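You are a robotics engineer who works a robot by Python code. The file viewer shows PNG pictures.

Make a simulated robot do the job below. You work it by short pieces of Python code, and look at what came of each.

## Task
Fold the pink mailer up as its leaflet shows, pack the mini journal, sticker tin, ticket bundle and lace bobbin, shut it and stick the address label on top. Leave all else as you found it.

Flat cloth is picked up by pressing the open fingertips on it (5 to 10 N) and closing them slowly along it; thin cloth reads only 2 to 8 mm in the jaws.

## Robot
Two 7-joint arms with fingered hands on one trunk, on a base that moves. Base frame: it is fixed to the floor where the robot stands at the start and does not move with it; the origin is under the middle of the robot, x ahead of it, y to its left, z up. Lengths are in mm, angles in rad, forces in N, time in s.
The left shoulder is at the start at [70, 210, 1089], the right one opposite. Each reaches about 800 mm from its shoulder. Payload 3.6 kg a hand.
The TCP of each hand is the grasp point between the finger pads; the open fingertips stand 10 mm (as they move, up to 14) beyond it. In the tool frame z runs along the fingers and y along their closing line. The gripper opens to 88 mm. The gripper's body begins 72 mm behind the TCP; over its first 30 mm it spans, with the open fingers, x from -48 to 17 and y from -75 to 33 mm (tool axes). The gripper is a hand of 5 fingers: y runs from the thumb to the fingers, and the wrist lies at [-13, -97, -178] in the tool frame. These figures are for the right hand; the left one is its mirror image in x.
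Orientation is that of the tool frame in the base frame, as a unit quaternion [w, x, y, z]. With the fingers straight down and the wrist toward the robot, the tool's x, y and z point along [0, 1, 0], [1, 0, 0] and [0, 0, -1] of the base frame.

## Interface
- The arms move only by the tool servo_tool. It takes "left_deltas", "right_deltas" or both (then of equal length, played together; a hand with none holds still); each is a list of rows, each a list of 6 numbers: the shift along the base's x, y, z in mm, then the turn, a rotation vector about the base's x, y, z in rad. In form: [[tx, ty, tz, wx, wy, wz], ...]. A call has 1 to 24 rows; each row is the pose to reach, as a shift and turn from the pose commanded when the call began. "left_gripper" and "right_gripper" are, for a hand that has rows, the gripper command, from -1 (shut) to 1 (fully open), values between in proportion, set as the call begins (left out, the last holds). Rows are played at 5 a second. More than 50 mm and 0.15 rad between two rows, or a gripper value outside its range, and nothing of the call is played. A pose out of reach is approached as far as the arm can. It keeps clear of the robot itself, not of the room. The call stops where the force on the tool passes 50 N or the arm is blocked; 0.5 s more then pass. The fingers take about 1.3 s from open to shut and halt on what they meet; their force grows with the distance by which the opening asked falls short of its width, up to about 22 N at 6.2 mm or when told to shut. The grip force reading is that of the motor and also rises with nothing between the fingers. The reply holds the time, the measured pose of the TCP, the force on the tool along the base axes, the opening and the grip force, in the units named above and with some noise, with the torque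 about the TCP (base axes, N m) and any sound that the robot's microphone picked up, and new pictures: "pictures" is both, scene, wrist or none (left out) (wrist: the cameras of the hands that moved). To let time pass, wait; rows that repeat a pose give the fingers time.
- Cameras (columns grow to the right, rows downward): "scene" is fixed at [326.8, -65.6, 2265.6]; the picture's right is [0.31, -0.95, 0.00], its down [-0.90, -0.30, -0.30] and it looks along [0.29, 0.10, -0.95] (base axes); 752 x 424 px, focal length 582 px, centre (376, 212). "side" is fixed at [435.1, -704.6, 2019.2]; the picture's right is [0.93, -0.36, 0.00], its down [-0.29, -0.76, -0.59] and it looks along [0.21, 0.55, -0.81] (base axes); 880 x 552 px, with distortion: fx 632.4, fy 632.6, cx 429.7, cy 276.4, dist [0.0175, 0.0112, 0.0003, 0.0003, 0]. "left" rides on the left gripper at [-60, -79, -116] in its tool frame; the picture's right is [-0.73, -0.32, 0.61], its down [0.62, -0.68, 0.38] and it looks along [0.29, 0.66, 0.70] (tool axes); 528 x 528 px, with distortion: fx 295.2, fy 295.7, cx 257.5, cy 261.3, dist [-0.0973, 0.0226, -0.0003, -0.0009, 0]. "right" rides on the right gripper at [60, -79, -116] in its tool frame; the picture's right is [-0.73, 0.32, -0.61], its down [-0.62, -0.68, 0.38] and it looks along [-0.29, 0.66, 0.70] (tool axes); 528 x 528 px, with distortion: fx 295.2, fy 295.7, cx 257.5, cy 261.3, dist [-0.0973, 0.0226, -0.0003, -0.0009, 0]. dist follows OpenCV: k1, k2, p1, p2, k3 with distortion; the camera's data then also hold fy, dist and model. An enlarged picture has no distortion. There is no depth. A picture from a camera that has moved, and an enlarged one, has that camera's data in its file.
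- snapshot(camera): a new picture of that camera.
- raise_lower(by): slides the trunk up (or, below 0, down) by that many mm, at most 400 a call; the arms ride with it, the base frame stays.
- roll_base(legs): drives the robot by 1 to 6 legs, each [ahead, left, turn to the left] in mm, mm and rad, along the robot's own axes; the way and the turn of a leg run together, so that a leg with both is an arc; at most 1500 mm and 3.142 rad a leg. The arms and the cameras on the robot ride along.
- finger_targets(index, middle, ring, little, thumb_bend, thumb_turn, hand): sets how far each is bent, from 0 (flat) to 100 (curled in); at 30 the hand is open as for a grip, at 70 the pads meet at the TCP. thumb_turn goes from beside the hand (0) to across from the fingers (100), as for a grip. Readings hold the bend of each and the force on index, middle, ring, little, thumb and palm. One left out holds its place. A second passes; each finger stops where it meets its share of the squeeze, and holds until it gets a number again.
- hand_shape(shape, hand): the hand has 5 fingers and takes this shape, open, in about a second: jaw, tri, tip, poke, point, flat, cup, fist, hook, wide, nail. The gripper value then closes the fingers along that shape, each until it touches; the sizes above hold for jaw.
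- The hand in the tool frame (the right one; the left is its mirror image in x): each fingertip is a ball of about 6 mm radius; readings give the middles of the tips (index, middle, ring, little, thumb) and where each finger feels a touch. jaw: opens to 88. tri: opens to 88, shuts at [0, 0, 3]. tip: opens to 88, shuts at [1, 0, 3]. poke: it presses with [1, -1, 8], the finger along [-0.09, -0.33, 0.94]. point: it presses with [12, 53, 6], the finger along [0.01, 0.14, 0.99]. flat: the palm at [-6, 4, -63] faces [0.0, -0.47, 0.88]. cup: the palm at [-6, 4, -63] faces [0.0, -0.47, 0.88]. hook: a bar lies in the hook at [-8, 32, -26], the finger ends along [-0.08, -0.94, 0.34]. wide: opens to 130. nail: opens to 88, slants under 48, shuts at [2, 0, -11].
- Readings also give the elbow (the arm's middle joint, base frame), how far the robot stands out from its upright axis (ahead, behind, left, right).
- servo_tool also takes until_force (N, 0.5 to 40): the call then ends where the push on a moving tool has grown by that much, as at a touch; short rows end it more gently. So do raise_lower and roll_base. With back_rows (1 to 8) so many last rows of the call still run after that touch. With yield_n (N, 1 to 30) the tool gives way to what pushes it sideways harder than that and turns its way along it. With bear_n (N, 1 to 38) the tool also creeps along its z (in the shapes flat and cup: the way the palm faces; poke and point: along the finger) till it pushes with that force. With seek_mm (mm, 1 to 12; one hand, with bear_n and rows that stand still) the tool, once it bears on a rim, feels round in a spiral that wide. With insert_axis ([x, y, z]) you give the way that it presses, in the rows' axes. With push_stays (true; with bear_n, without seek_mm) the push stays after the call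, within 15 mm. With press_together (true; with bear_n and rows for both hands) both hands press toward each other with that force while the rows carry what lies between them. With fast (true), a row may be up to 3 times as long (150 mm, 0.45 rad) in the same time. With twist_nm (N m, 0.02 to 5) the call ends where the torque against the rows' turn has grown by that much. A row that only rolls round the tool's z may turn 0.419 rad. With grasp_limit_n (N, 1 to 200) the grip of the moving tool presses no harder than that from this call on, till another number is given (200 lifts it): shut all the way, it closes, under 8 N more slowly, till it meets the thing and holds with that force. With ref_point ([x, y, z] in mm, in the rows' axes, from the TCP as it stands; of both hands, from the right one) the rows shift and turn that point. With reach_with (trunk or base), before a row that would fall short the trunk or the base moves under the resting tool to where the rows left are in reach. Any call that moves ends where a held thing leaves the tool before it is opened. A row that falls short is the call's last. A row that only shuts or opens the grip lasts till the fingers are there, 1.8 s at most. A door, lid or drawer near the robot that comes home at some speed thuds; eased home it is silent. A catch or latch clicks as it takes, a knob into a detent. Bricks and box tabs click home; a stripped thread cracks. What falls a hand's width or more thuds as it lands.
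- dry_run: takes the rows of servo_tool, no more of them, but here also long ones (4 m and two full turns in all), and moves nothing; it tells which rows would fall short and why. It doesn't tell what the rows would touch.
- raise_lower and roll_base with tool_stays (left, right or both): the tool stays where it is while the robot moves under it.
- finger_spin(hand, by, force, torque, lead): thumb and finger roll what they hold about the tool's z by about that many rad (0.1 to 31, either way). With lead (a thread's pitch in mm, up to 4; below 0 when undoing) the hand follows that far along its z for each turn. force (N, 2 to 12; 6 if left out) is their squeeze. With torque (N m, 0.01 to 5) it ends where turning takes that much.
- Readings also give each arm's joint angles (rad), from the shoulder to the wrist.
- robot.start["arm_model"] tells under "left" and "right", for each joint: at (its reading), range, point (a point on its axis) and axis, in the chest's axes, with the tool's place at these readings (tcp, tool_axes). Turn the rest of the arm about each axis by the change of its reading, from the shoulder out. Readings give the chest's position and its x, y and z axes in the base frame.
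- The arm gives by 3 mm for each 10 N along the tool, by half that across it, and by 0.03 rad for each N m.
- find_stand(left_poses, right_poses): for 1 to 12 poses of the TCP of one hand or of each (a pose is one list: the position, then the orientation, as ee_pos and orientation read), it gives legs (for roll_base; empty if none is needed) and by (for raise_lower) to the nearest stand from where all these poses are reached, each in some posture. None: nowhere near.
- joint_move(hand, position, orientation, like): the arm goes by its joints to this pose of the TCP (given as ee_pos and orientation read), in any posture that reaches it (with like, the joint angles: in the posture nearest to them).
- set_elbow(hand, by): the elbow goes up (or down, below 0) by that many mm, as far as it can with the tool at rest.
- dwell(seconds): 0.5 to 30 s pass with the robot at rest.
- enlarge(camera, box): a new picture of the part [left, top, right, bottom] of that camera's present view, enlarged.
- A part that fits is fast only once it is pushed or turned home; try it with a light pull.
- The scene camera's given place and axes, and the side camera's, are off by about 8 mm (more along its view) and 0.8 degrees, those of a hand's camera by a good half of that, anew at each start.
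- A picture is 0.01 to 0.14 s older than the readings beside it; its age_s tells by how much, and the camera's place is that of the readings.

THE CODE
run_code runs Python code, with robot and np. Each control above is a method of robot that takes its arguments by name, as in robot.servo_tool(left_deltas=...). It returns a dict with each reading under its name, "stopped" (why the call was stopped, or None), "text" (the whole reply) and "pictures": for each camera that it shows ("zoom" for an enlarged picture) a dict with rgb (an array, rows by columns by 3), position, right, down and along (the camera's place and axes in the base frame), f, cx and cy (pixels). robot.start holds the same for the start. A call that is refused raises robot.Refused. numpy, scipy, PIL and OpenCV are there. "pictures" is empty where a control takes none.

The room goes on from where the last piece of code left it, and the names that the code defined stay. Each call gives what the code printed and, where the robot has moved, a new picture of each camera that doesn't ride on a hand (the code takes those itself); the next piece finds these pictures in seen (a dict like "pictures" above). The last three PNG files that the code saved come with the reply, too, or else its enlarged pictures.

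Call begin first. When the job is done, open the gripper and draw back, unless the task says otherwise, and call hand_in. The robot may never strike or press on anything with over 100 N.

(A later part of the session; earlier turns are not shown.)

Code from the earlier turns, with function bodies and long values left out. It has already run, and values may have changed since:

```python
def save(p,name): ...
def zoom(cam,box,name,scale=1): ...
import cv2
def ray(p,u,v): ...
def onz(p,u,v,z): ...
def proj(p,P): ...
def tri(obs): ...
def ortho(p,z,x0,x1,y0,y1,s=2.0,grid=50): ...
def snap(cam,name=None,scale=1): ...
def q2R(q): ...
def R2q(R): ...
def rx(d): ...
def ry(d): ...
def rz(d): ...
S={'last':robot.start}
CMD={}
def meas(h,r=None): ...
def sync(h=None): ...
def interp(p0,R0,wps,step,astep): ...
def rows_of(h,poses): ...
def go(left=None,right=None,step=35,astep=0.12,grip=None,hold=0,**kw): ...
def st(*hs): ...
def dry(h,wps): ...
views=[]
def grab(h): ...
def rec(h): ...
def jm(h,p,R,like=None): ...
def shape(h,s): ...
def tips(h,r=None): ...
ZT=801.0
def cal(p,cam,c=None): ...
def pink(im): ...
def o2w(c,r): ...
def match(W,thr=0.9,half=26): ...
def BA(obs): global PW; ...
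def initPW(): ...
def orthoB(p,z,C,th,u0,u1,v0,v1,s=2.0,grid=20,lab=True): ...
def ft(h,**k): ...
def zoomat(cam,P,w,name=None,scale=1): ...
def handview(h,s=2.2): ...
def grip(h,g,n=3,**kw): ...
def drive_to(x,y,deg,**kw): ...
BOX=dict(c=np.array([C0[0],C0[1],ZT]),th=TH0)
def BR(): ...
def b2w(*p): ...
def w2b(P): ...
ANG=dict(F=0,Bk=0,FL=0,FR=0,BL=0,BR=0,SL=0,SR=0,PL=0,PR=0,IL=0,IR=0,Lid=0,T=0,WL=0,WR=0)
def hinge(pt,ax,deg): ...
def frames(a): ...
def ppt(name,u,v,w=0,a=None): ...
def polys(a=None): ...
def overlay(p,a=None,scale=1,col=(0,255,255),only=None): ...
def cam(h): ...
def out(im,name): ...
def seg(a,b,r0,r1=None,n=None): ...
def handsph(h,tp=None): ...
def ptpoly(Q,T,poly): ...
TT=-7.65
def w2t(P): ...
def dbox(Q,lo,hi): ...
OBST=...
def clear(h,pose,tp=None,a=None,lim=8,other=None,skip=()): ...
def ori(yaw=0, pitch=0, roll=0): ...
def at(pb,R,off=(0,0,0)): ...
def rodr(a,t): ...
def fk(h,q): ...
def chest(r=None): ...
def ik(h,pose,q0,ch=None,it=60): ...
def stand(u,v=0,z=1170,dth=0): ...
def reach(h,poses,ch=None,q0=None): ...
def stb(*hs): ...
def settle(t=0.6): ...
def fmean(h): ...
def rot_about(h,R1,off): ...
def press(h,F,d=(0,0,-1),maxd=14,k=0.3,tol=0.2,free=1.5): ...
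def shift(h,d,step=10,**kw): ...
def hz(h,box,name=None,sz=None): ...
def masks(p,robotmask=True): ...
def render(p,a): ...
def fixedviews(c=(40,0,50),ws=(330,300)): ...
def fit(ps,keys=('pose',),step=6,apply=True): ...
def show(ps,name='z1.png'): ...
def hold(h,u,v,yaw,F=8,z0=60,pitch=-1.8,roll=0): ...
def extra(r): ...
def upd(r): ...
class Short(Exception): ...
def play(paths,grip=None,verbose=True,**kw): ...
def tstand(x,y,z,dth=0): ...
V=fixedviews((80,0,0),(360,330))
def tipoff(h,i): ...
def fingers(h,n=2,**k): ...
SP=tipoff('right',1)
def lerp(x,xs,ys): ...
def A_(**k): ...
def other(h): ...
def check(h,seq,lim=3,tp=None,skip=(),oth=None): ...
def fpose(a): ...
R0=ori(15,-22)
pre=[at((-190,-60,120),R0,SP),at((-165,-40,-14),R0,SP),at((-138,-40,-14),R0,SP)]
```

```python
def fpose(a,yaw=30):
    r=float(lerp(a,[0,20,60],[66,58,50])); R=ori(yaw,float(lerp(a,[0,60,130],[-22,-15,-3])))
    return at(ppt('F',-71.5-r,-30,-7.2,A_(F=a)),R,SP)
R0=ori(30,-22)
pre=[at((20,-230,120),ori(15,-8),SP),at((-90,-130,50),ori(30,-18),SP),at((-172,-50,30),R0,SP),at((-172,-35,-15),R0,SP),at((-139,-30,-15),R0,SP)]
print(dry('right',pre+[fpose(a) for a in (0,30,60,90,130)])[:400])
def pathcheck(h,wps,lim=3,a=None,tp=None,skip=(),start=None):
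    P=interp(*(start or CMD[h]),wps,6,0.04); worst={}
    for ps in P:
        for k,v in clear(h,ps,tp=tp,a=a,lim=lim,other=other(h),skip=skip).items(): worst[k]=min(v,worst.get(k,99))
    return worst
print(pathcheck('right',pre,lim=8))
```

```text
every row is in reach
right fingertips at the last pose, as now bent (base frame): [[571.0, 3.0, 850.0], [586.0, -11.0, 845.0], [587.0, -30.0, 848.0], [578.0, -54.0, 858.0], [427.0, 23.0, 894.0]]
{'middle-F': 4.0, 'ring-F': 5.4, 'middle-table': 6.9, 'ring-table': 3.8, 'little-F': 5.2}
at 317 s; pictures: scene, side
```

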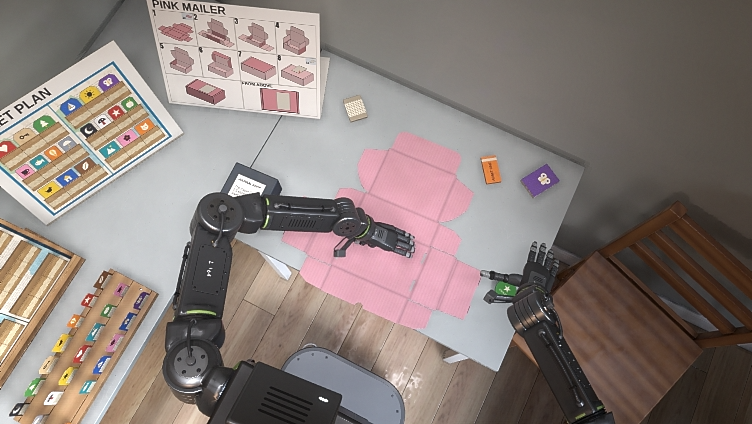

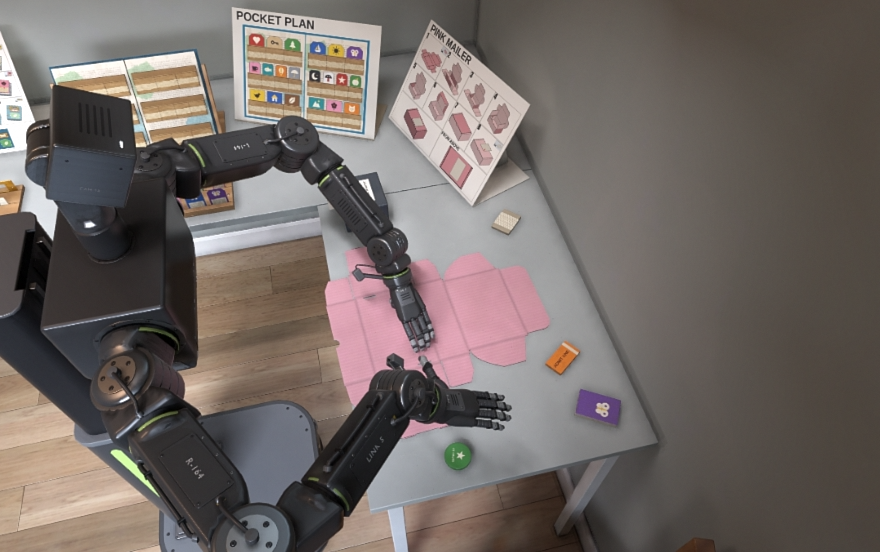

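```python
go(right=pre[:3],step=25); go(right=pre[3:],step=8); settle(); stb('right')
go(right=[at((-139,-30,-5),R0,SP),at((-138,-30,4),R0,SP),fpose(20)],step=4); settle(1); stb()
go(right=[fpose(a) for a in (30,45)],step=5); settle(1); stb()
ANG['F']=45; V=fixedviews((0,0,0),(300,300)); fit(V,('pose','F')); show(V)
```

```text
r t326 tcp [-211.1  -60.   -64.4] err [-1.1 -0.  -1.7] 0.3° F [-5.2 -0.6 -1.1] ff [0.1, 0.0, 4.9, 0.0, 0.0, 0.0] idx [-157.9  -17.2  -13.7] mid [-140.4  -30.   -16.3] thb [-311.3  -13.8   -9. ]
l t329 tcp [16.8 -0.4 -3.8] err [ 1.1 -1.3  6.2] 0.5° F [ 2.3 -0.1 11.9] ff [0.1, 5.1, 0.0, 0.0, 7.4, 0.0] idx [ 23.3 -70.4  10.2] mid [ 36.4 -69.    8.3] thb [ 5.4 70.1  8. ]
r t329 tcp [-202.2  -61.   -32.6] err [-1.1 -0.1 -1.8] 0.2° F [-1.5  0.3 -3.1] ff [0.0, 0.0, 3.6, 0.0, 0.0, 0.0] idx [-146.8  -17.1   14.7] mid [-129.5  -27.6   14.6] thb [-299.8  -13.4   26.2]
l t332 tcp [18. -0. -3.] err [ 2.3 -0.9  7. ] 0.5° F [ 2.9 -0.6 14.1] ff [0.1, 4.8, 0.0, 0.0, 9.1, 0.0] idx [ 24.6 -70.1  10.9] mid [ 39.9 -68.1   9.2] thb [ 6.5 70.4  9. ]
r t332 tcp [-191.2  -63.2  -10.1] err [-2.6 -1.3 -2.7] 0.5° F [-3.8  0.4 -3.6] ff [0.0, 4.2, 1.5, 0.0, 0.0, 0.0] idx [-134.3  -17.8   33.8] mid [-115.   -29.8   33.6] thb [-286.8  -15.    51.5]
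fit 7302->3126 table xy [125.8 379.6] th-TT 3.8 {'F': 42.4}
at 332 s; pictures: scene, side, z1.png
```

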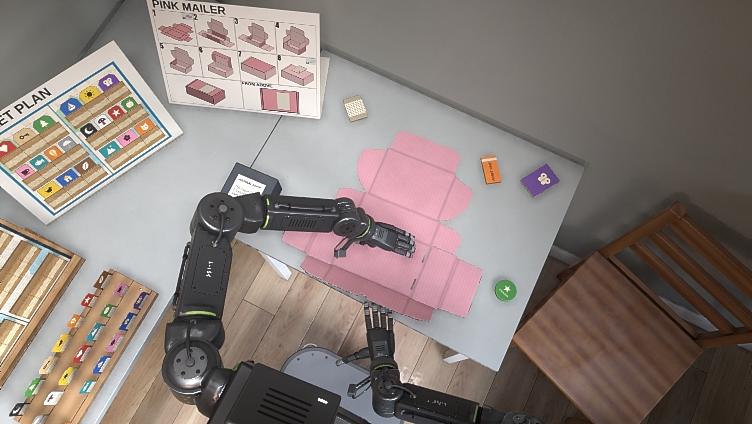

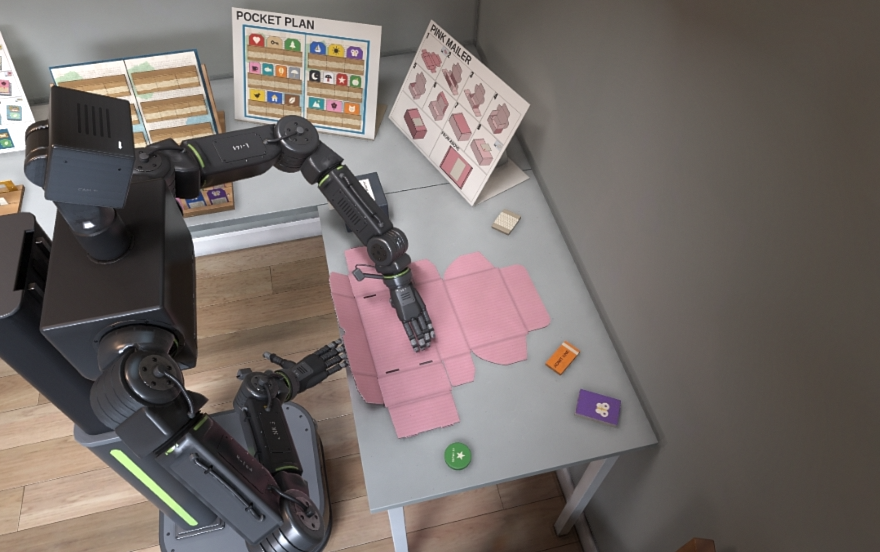

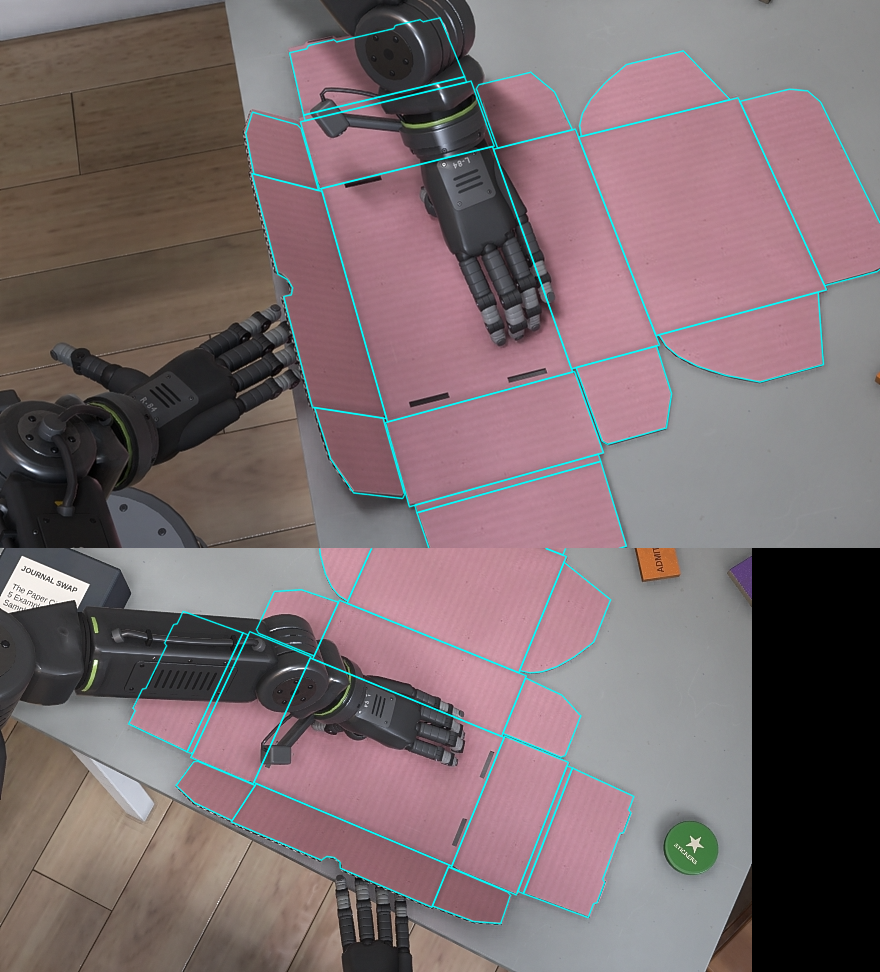

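```python
OBST['table']=([-5,-3,-30],[600,1600,0])
shift('right',(-45,0,-3),step=8); settle(1); stb()
V=fixedviews((0,0,0),(300,300)); fit(V,('pose','F')); show(V)
```

```text
l t335 tcp [14.8  0.3 -6.1] err [ 0.7 -1.1  3.9] 0.6° F [ 1.7 -0.8  8.8] ff [0.0, 3.7, 0.1, 0.1, 4.7, 0.0] idx [ 20.5 -69.7   8.2] mid [ 33.5 -68.5   6.1] thb [ 4.3 71.   5.5]
r t335 tcp [-237.   -59.5  -11.9] err [-1.1 -0.4 -1.5] 0.4° F [ 0.1 -0.2  0.1] ff [0.1, 0.0, 0.1, 0.0, 0.0, 0.0] idx [-179.3  -15.6   32.6] mid [-162.4  -28.    30. ] thb [-331.7   -9.8   49.6]
fit 17524->2927 table xy [125.4 379.5] th-TT 3.8 {'F': 19.1}
at 335 s; pictures: scene, side, z1.png
```

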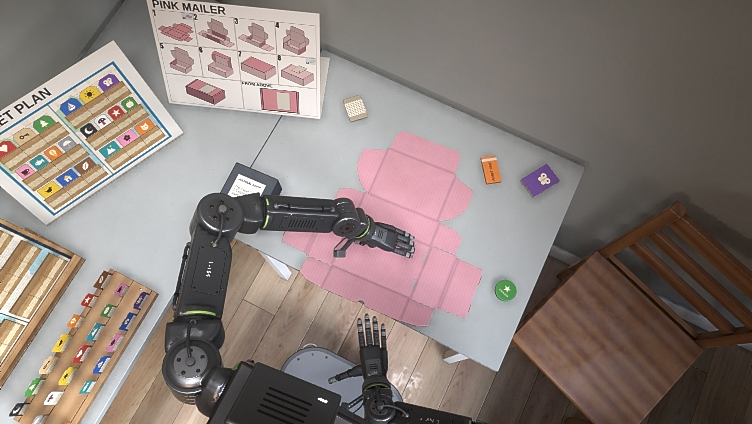

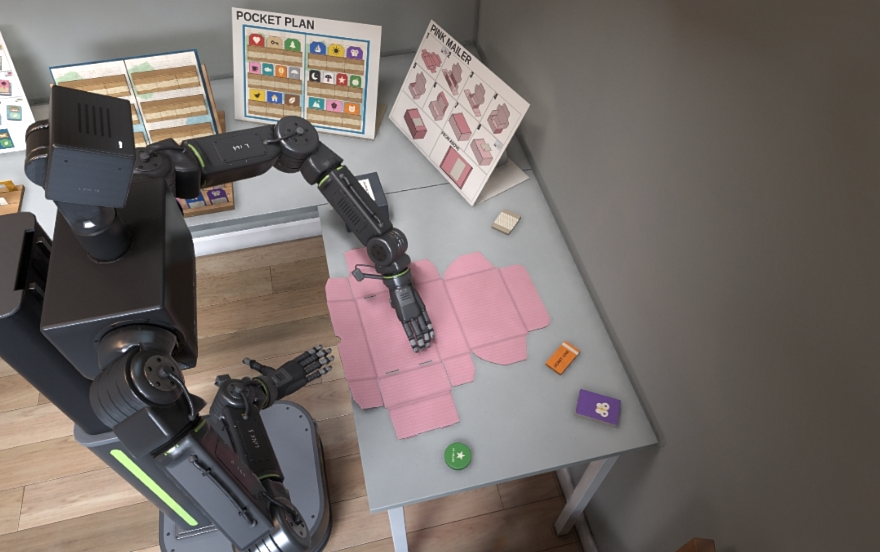

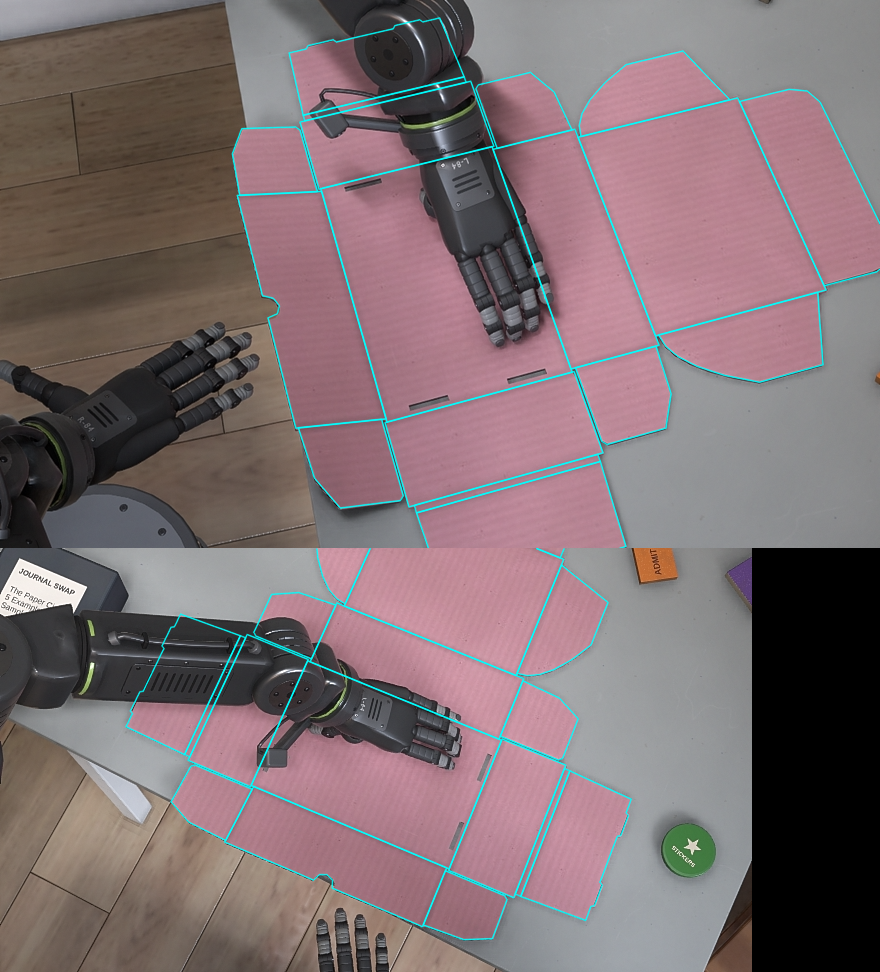

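```python
Rw=ori(75,-20)
wp=[at((-150,-100,70),ori(30,-15),SP),at((40,-170,110),ori(50,-15),SP),at((200,-200,90),ori(70,-18),SP),at((205,-195,14),Rw,SP)]
print(dry('right',wp+[at((215,-100,12),Rw,SP)])[:300]); print(pathcheck('right',wp,lim=10))
print(reach('left',[at((-112,0,60),ori(-85,-0.8)),at((-112,0,-8),ori(-85,-0.8))]))
p,R=wp[-1]
for n,s in handsph('right').items():
    Q=w2b(p+s[:,:3]@R.T); i=np.argmin(Q[:,2]-s[:,3]); print(n,np.round(Q[i]),round(Q[i,2]-s[i,3]))
sc0=cal(robot.start['pictures']['scene'],'scene')
print('tin',w2b(onz(sc0,505.5,289,ZT+18)),'ticket',w2b(onz(sc0,490.5,170,ZT+10)),'journal',w2b(onz(sc0,539,180,ZT+14)),'bobbin',w2b(onz(sc0,355,108,ZT+10)))
```

```text
right hand would fall short: row 3, 4, 5 (row 3: the arm is stretched; short by 20.0 mm and 0.035 rad; the last pose is in reach with the trunk moved by -250.0 mm; with reach_with the robot looks for a place from which the rows are in reach)
right fingertips at the last pose, as now bent (base frame
{'middle-table': 8.9, 'ring-table': 9.9}
([(0, 0.42), (0, 0.58)], array([ 0.934,  0.751, -1.611,  1.933,  1.091, -0.662, -0.22 ]))
index [ 184. -198.   17.] 11
middle [ 204. -195.   15.] 9
ring [ 220. -207.   16.] 10
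little [ 231. -231.   22.] 16
thumb [  73. -304.   27.] 21
palm [ 204. -289.   42.] 31
wrist [ 162. -370.   68.] 32
cam [  87. -365.   55.] 38
tin [  38.781 -318.536   18.   ] ticket [ 324.643 -177.815   10.   ] journal [ 346.511 -304.684   14.   ] bobbin [349.806 225.256  10.   ]
at 335 s; pictures: scene, side
```

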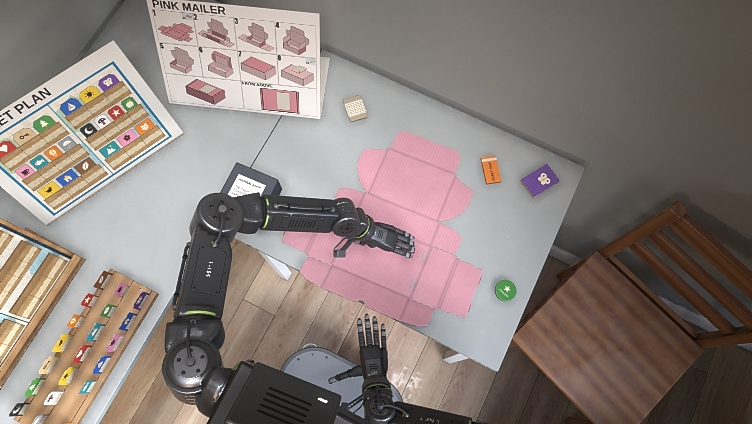

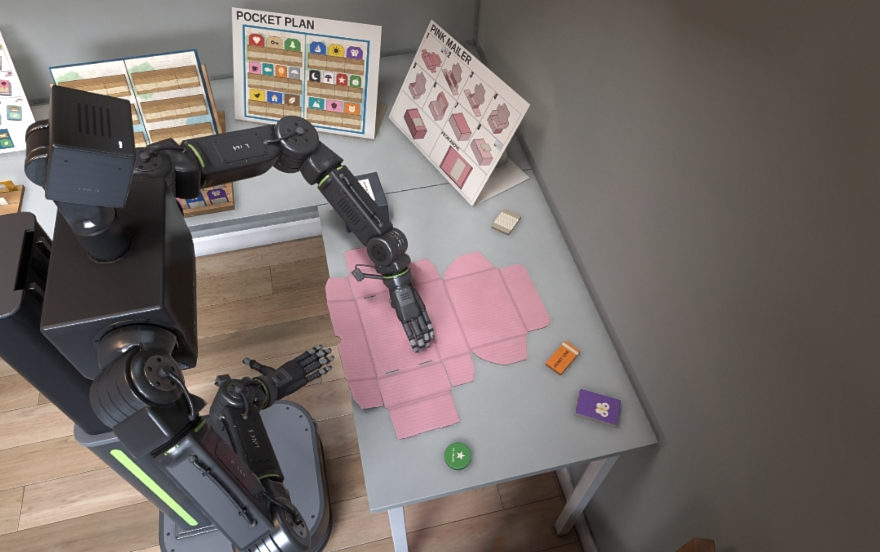

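```python
print('right leg foot',w2t(onz(cal(R0p,'right'),72,390,0)) if 'R0p' in dir() else w2t(onz(cal(views[1]['p'],'right'),72,390,0)), w2t(onz(sc0,446,361,0)))
print('left leg foot',w2t(onz(cal(views[0]['p'],'left'),402,403,0)))
print('chair foot',w2t(onz(cal(views[1]['p'],'right'),180,472,0)), 'seat corners',w2t(onz(sc0,513,340,460)),w2t(onz(sc0,597,252,460)),'back',w2t(onz(sc0,677,203,880)))
s1=cal(seen['scene'],'scene'); d1=cal(seen['side'],'side')
im=ortho(s1,270,-200,700,-500,500,s=1.0); x,y,hd=S['last']['robot x, y, heading']; cv2.circle(im,(int(500-y),int(700-x)),5,(255,0,0),-1); cv2.circle(im,(int(500-y),int(700-x)),267,(255,0,0),1)
im2=ortho(d1,270,-200,700,-500,500,s=1.0); cv2.circle(im2,(int(500-y),int(700-x)),267,(255,0,0),1)
out(np.hstack([im,im2])[:,:,:],'z1.png')
for sx,sy in ((-300,340),(-270,360),(-240,360)):
  for z in (1100,1150,1200):
    ch=tstand(sx,sy,z)
    print(sx,sy,z,reach('right',wp[2:]+[at((215,-100,12),Rw,SP),at((130,-95,140),ori(90,-20),SP),at((60,-95,55),ori(110,-10),SP)],ch,q0=[1,.8,-1.2,1.3,0.5,-.5,0])[0],reach('left',[at((-112,0,60),ori(-85,-0.8)),at((-112,0,-8),ori(-85,-0.8)),at((-35,0,-8),ori(-50,-0.8))],ch)[0])
```

```text
right leg foot [  31.516   47.816 -801.   ] [  33.745   49.826 -801.   ]
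left leg foot [  35.157  738.11  -801.   ]
chair foot [  34.591 -444.041 -801.   ] seat corners [ 140.529  -64.053 -341.   ] [ 511.964 -194.674 -341.   ] back [ 560.866 -223.798   79.   ]
-300 340 1100 [(0, 0.27), (0, 0.12), (0, 0.29), (0, 0.17), (0, 0.09)] [(0, 0.08), (0, 0.17), (0, 0.25)]
-300 340 1150 [(0, 0.28), (12, 0.0), (4, 0.0), (126, 0.0), (151, 0.0)] [(0, 0.14), (0, 0.27), (0, 0.35)]
-300 340 1200 [(0, 0.27), (38, 0.1), (24, 0.23), (0, 0.19), (0, 0.11)] [(0, 0.23), (0, 0.4), (0, 0.47)]
-270 360 1100 [(0, 0.3), (0, 0.18), (0, 0.33), (0, 0.19), (0, 0.13)] [(0, 0.01), (0, 0.1), (0, 0.18)]
-270 360 1150 [(0, 0.31), (0, 0.13), (0, 0.31), (0, 0.21), (0, 0.15)] [(0, 0.07), (0, 0.21), (0, 0.28)]
-270 360 1200 [(0, 0.31), (15, 0.0), (5, 0.0), (127, 0.0), (134, 0.0)] [(0, 0.17), (0, 0.34), (0, 0.41)]
-240 360 1100 [(0, 0.35), (0, 0.24), (0, 0.39), (0, 0.23), (0, 0.17)] [(27, 0.0), (0, 0.02), (0, 0.1)]
-240 360 1150 [(0, 0.37), (0, 0.22), (0, 0.38), (0, 0.25), (0, 0.2)] [(5, 0.0), (0, 0.13), (0, 0.2)]
-240 360 1200 [(0, 0.38), (0, 0.17), (0, 0.35), (0, 0.26), (0, 0.21)] [(0, 0.09), (0, 0.26), (0, 0.33)]
at 335 s; pictures: z1.png
```

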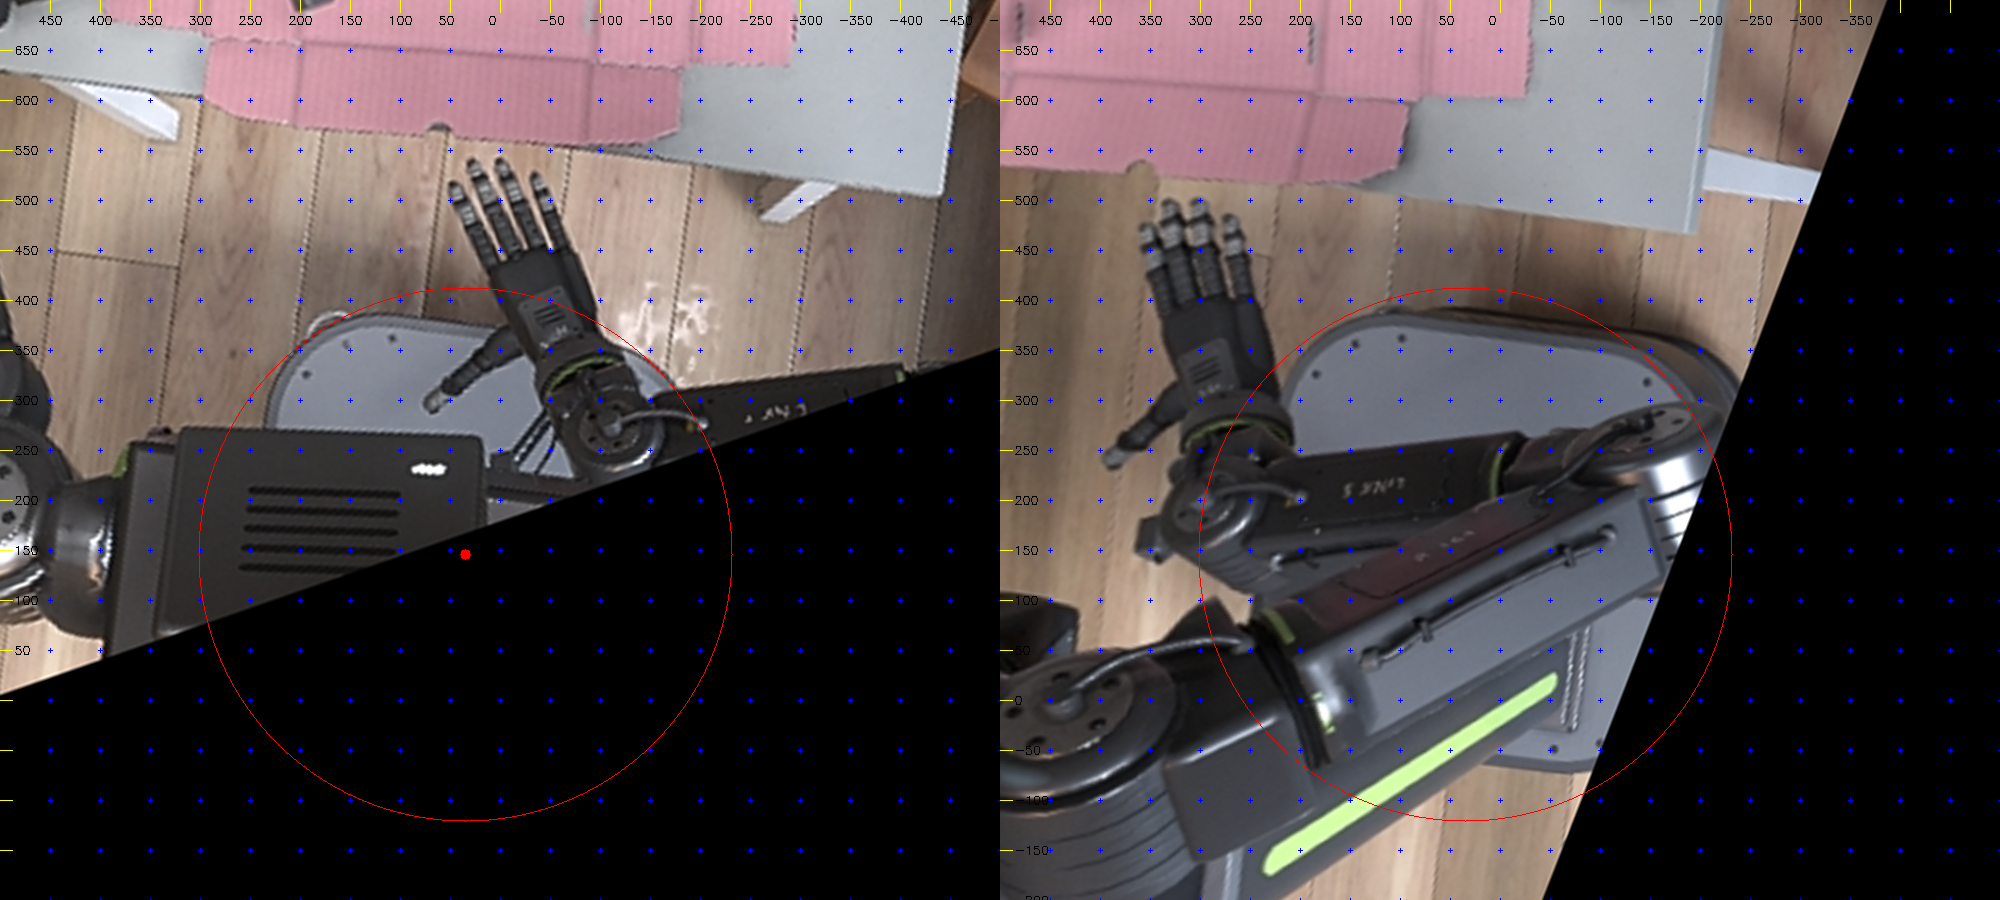

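```python
shift('left',(0,0,60),step=15)
go(right=[at((-160,-80,70),ori(30,-15),SP),at((20,-200,130),ori(50,-15),SP)],left=at((-110,10,90),ori(-85,-0.8)),step=25)
P,_=tstand(-250,350,0); drive_to(P[0],P[1],TT); r=upd(robot.raise_lower(by=-30)); settle(); sync(); print(w2t(chest()[0])); stb()
V=fixedviews((60,0,0),(330,300)); fit(V,('pose','F'))
wp=[at((200,-200,90),ori(70,-18),SP),at((205,-195,14),Rw,SP)]
print(dry('right',wp+[at((215,-100,12),Rw,SP)])[:200]); print(pathcheck('right',wp,lim=10))
print(dry('left',[at((-112,0,30),ori(-85,-0.8)),at((-112,0,-8),ori(-85,-0.8))])[:200])
```

```text
None [263.1, 36.6, -0.132] [538.0, 267.0, 482.0, 556.0]
[-244.882  350.823  372.8  ]
l t345 tcp [ 2.7 19.9 62.5] err [0. 0. 0.] 0.0° F [-0.   0.1  0.1] ff [0.0, 0.0, 0.0, 0.0, 0.0, 0.0] idx [  3.7 -50.5  76.5] mid [ 16.8 -50.1  74.4] thb [-4.3 91.1 74. ]
r t345 tcp [  71.4 -245.4   61.2] err [0. 0. 0.] 0.0° F [-0.   0.3  0.5] ff [0.0, 0.0, 0.0, 0.0, 0.0, 0.1] idx [ 110.7 -182.6  103. ] mid [ 130.8 -188.3  100.2] thb [ -33.5 -230.7  124.6]
fit 3737->3576 table xy [125.1 379.1] th-TT 3.9 {'F': 19.5}
every row is in reach
right fingertips at the last pose, as now bent (base frame): [[821.0, -102.0, 816.0], [842.0, -100.0, 813.0], [856.0, -113.0, 814.0], [867.0, -138.0, 820.0], [703.0, -200.0, 824.
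{'middle-table': 8.9, 'ring-table': 9.9}
every row is in reach
left fingertips at the last pose, as now bent (base frame): [[518.0, -47.0, 807.0], [532.0, -48.0, 805.0], [546.0, -48.0, 808.0], [562.0, -42.0, 827.0], [518.0, 94.0, 804.0]]
at 345 s; pictures: scene, side, 437_zoom.png, 438_zoom.png
```

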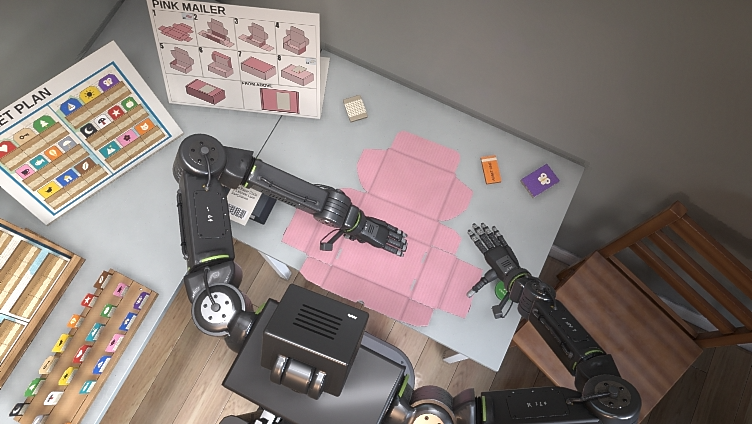

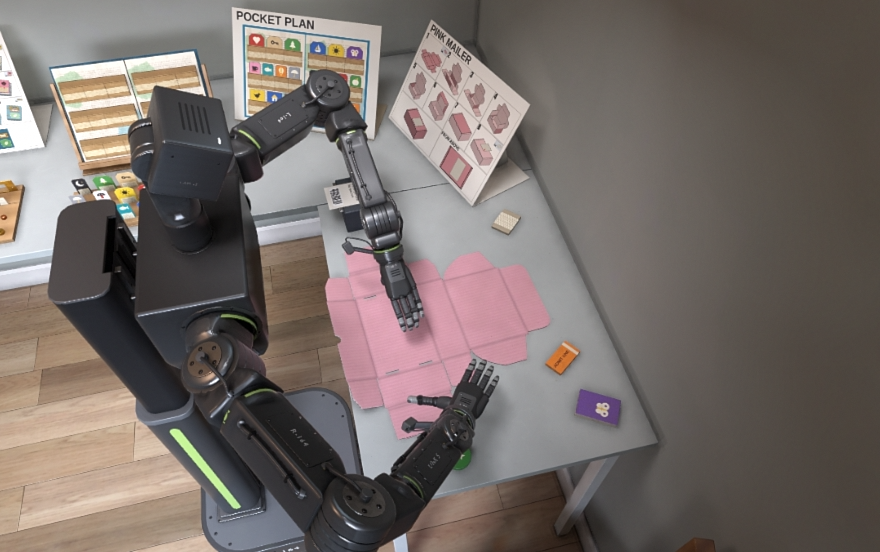

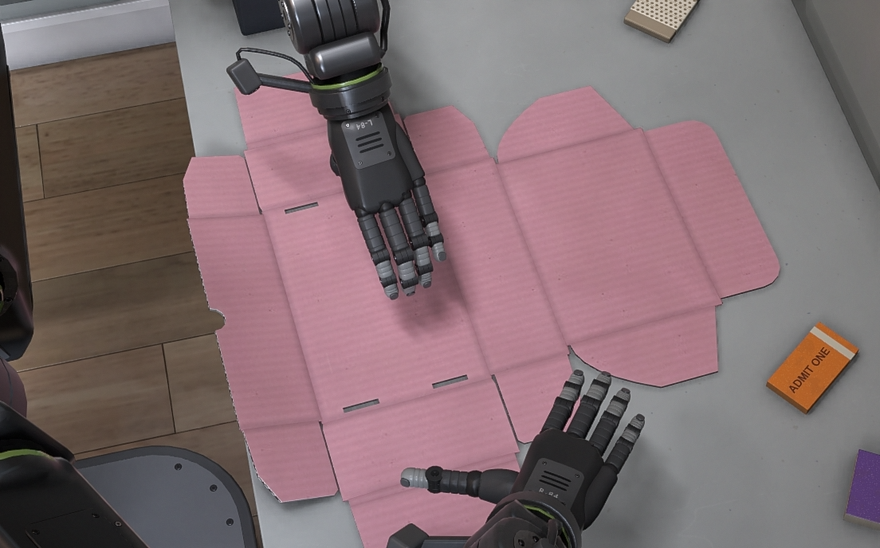

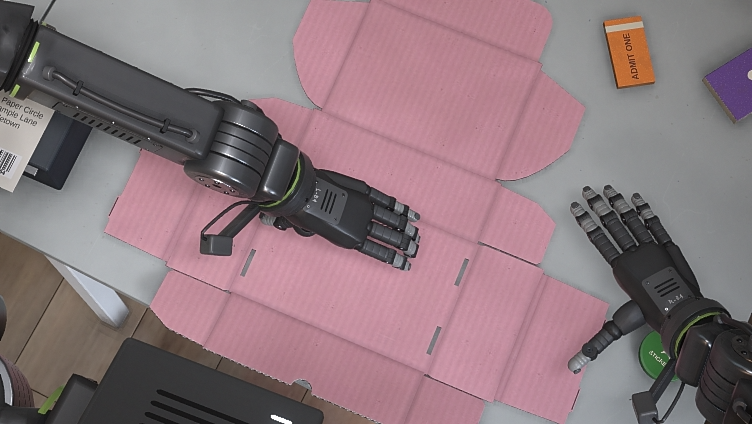

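```python
Rw=ori(80,-20)
go(right=[at((205,-200,90),ori(72,-18),SP),at((212,-195,40),Rw,SP)],left=[at((-112,0,50),ori(-85,-0.8)),at((-112,0,20),ori(-85,-0.8))],step=20)
go(right=at((212,-195,15),Rw,SP),step=8)
go(left=at((-112,0,-3),ori(-85,-0.8)),step=3); settle(); stb()
print(press('left',6,maxd=8)); stb('left')
hz('right',[0,0,528,528],'z1.png',1000); zoomat('side',b2w(130,-100,0),260,'z2.png',1.3)
```

```text
l t352 tcp [-114.1    0.    -1.6] err [-2.1  0.   1.4] 0.2° F [-1.5  0.2  2.5] ff [0.0, 0.0, 0.1, 0.1, 2.5, 0.0] idx [-112.6  -70.3   12.3] mid [-99.6 -69.9  10.1] thb [-120.    70.4   10.9]
r t352 tcp [ 188.5 -271.2  -30. ] err [-0.5 -0.9  0. ] 0.2° F [ 0.2 -0.1 -0.2] ff [0.0, 0.0, 0.0, 0.0, 0.0, 0.0] idx [ 190.5 -201.    18. ] mid [ 210.8 -195.8   16. ] thb [  89.  -315.8   27.9]
6.2
l t357 tcp [-114.    -0.9   -4.8] err [-2.  -0.9  2. ] 0.2° F [-0.4  0.8  6.2] ff [0.0, 2.8, 0.0, 0.0, 3.7, 0.1] idx [-112.7  -71.2    9.4] mid [-98.6 -70.8   8.2] thb [-120.8   69.9    7.1]
at 357 s; pictures: scene, side, z1.png, z2.png
```

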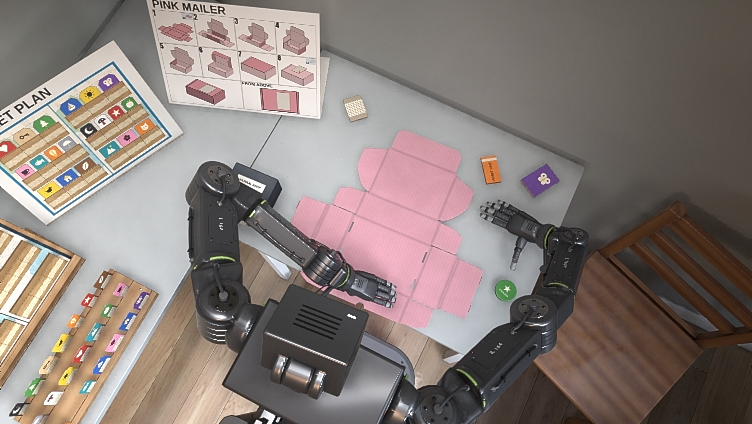

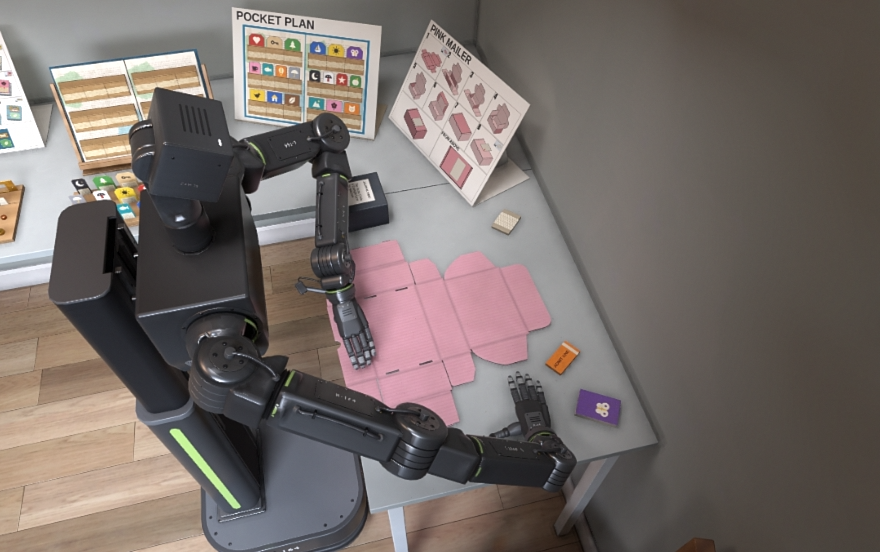

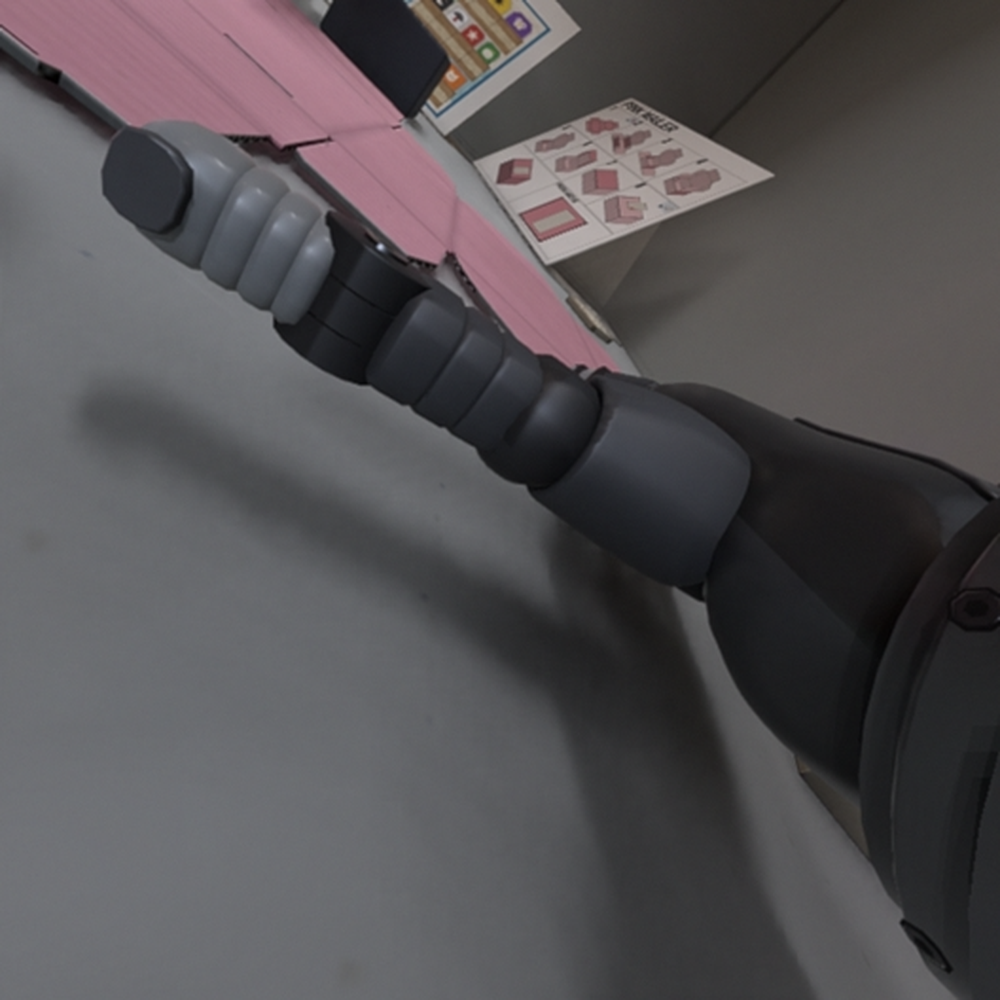

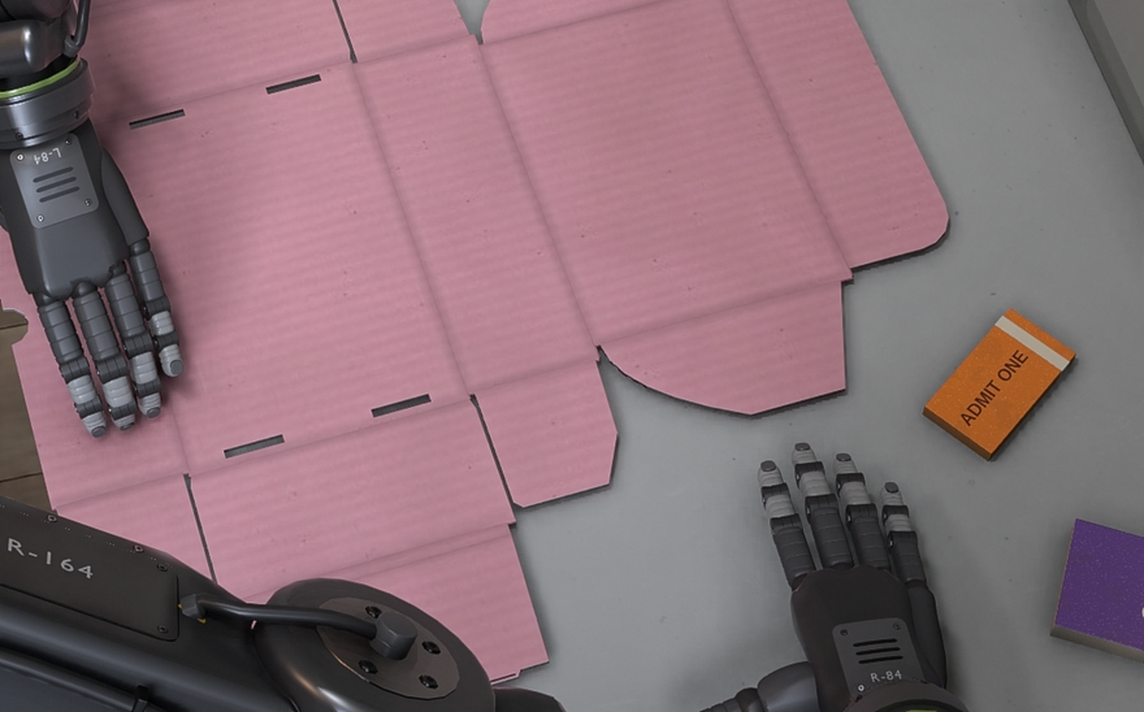

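```python
ANG['tilt']=0.0
_frames0=frames
def frames(a):
    T=_frames0(a); t=a.get('tilt',0)
    if t:
        G=hinge((-71.5,0),(0,-1,0),t) if t>0 else hinge((71.5,0),(0,-1,0),t)
        T={k:G@v for k,v in T.items()}
    return T
ANG.update(tilt=3,F=3,Bk=-3)
V=fixedviews((100,0,0),(300,280)); fit(V,('pose','tilt','F','Bk','Lid','T'),step=2); show(V)
for n,u,v in (('base',71,-108),('BR',123,-172),('WR',203,-157),('WR',254,-157),('T',345,0)): print(n,ppt(n,u,v))
```

```text
fit 6496->3431 table xy [125.3 377.4] th-TT 3.6 {'tilt': 3.0, 'F': -5.5, 'Bk': -3.0, 'Lid': 0.0, 'T': -2.2}
base [  70.805 -108.       8.208]
BR [ 122.804 -172.       8.234]
WR [ 202.804 -157.       8.234]
WR [ 253.804 -157.       8.234]
T [344.755   0.      5.721]
at 357 s; pictures: z1.png
```

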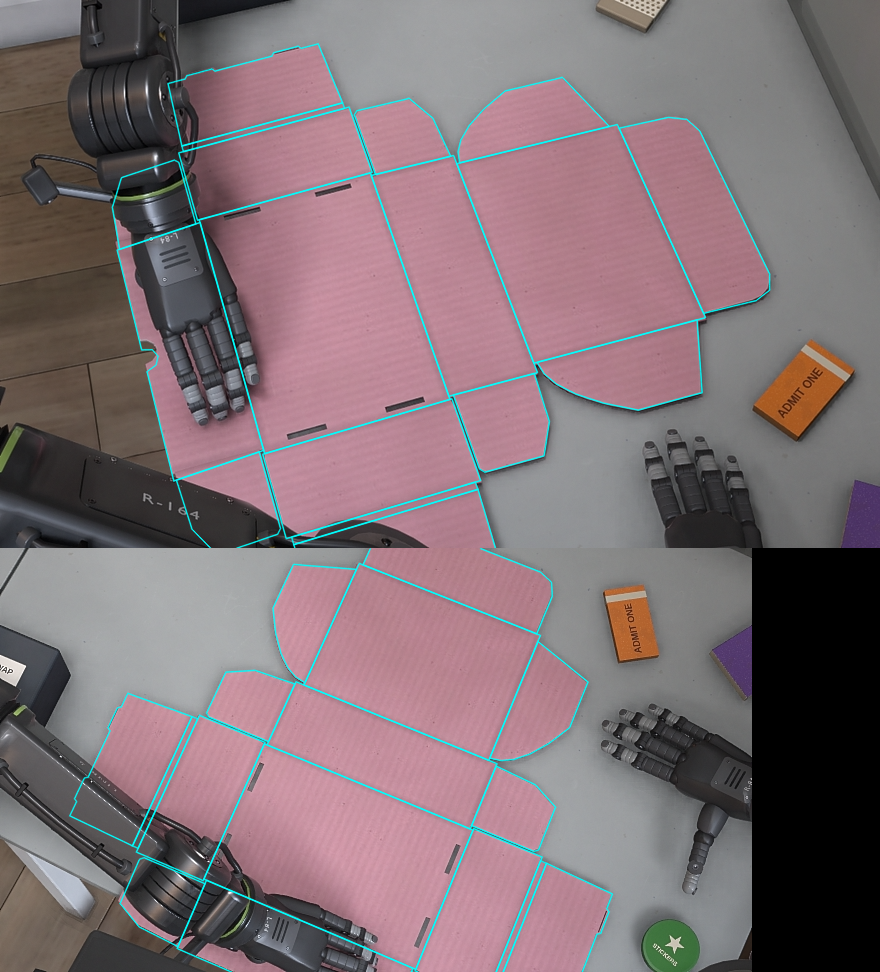

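```python
z=hz('right',[110,40,330,260],'z1.png',1056)
im=overlay(z,scale=2); out(im,'z1.png')
for hgt in (0,5,10,15):
    print(hgt,[np.round(proj(z,b2w(u,v,hgt))*2) for u,v in ((73,-178),(78,-172.5),(123.5,-172.5),(136.5,-147),(141,-100),(203,-157))])
```

```text
0 [array([160., 207.]), array([208., 235.]), array([492., 490.]), array([573., 506.]), array([604., 456.]), array([858., 788.])]
5 [array([180., 172.]), array([229., 201.]), array([514., 463.]), array([592., 483.]), array([622., 436.]), array([879., 769.])]
10 [array([202., 135.]), array([250., 166.]), array([536., 435.]), array([613., 458.]), array([639., 415.]), array([900., 749.])]
15 [array([224.,  97.]), array([272., 131.]), array([559., 406.]), array([633., 433.]), array([657., 393.]), array([921., 729.])]
at 357 s; pictures: z1.png
```

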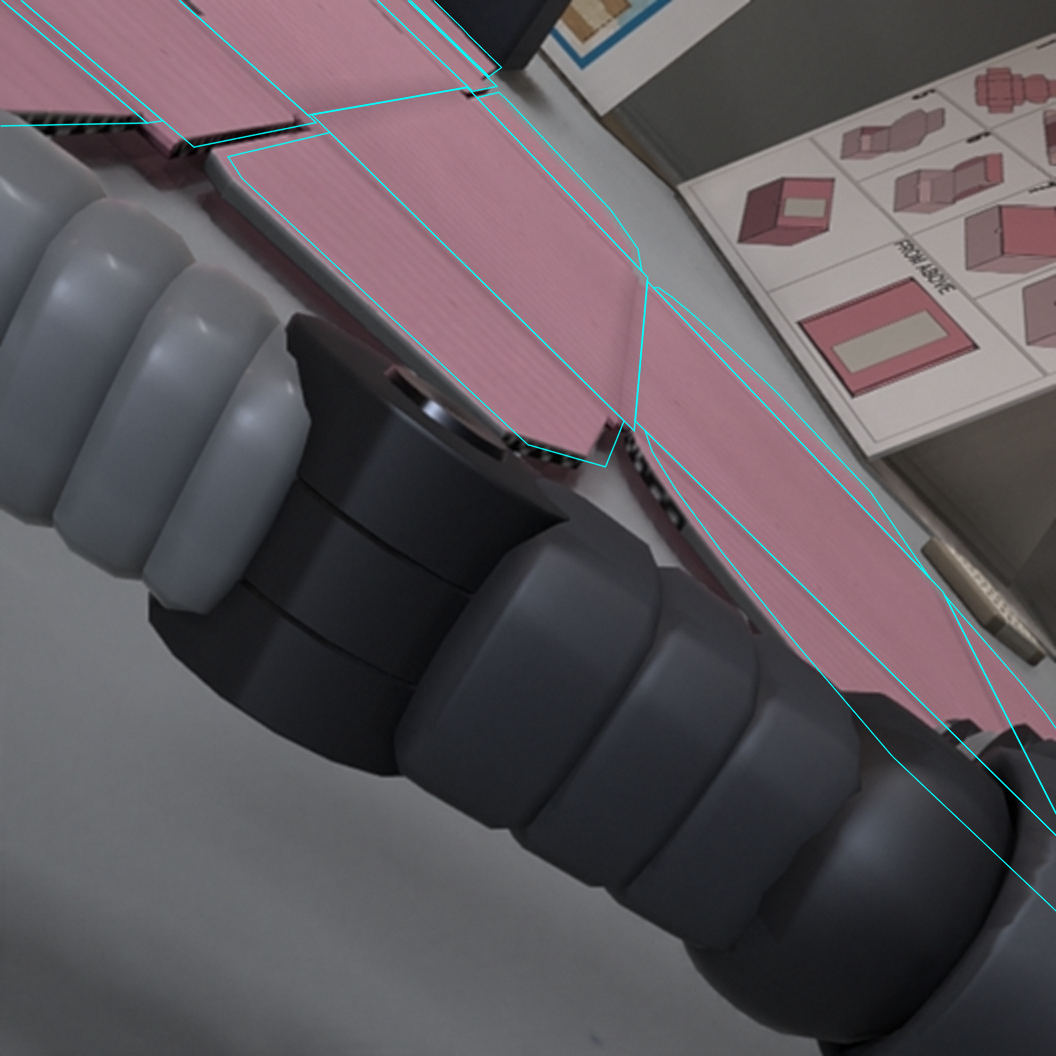

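```python
go(right=at((205,-210,110),ori(72,-18),SP),step=20); shift('left',(0,0,45),step=6)
ANG.update(tilt=0,F=19,Bk=0,Lid=0,T=0); settle()
V=fixedviews((60,0,0),(330,300)); fit(V,('pose','F'),step=3)
hold('left',-15,15,-80,F=12,pitch=-0.8)
def fpose(a,yaw=55):
    r=float(lerp(a,[0,20,60],[62,58,54])); R=ori(yaw,float(lerp(a,[0,60,130],[-18,-15,-5])))
    return at(ppt('F',-71.5-r,-35,-7.2,A_(F=a)),R,SP)
R0=ori(55,-18)
pre=[at((20,-230,130),ori(55,-15),SP),at((-150,-110,90),R0,SP),at((-185,-70,50),R0,SP),at((-180,-50,14),R0,SP)]
print(dry('right',pre+[fpose(a) for a in (25,40,65)])[:400]); print(pathcheck('right',pre,lim=8))
check('right',[(a,fpose(a),A_(F=a)) for a in (20,30,45,65)])
```

```text
fit 6160->3130 table xy [125.9 379. ] th-TT 3.6 {'F': 7.0}
l t373 tcp [-17.4  14.5  -4.7] err [-2.4 -0.5  4.4] 0.2° F [0.9 1.7 9.7] ff [0.0, 5.2, 0.0, 0.1, 5.2, 0.0] idx [-10.1 -55.5   9.3] mid [  3.6 -53.7   7.7] thb [-29.8  84.3   7.1]
right hand would fall short: row 2, 3, 4, 5, 6, 7 (row 2: joint 4 at its end (1 is at the shoulder); short by 97.0 mm and 0.017 rad; the last pose is in reach with the trunk moved by 50.0 mm; with reach_with the robot looks for a place from which the rows are in reach)
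right fingertips at the last pose, as now bent (base frame): [[511.0, -8.0, 852.0], [531.0, -14.0, 847.0], [541.0, -31.0, 850.0], 
{}
20 ik 0 0.08 {'middle-F': -6.0, 'ring-F': -6.5, 'little-F': -0.8}
30 ik 0 0.05 {'middle-F': -5.7, 'ring-F': -6.7, 'little-F': 0.8}
45 ik 0 0.0 {'middle-F': -2.6, 'ring-F': -6.7, 'little-F': 2.2}
65 ik 11 0.0 {'middle-F': 0.5, 'ring-F': -6.1, 'little-F': 0.1}
at 373 s; pictures: scene, side, 464_zoom.png, 465_zoom.png
```

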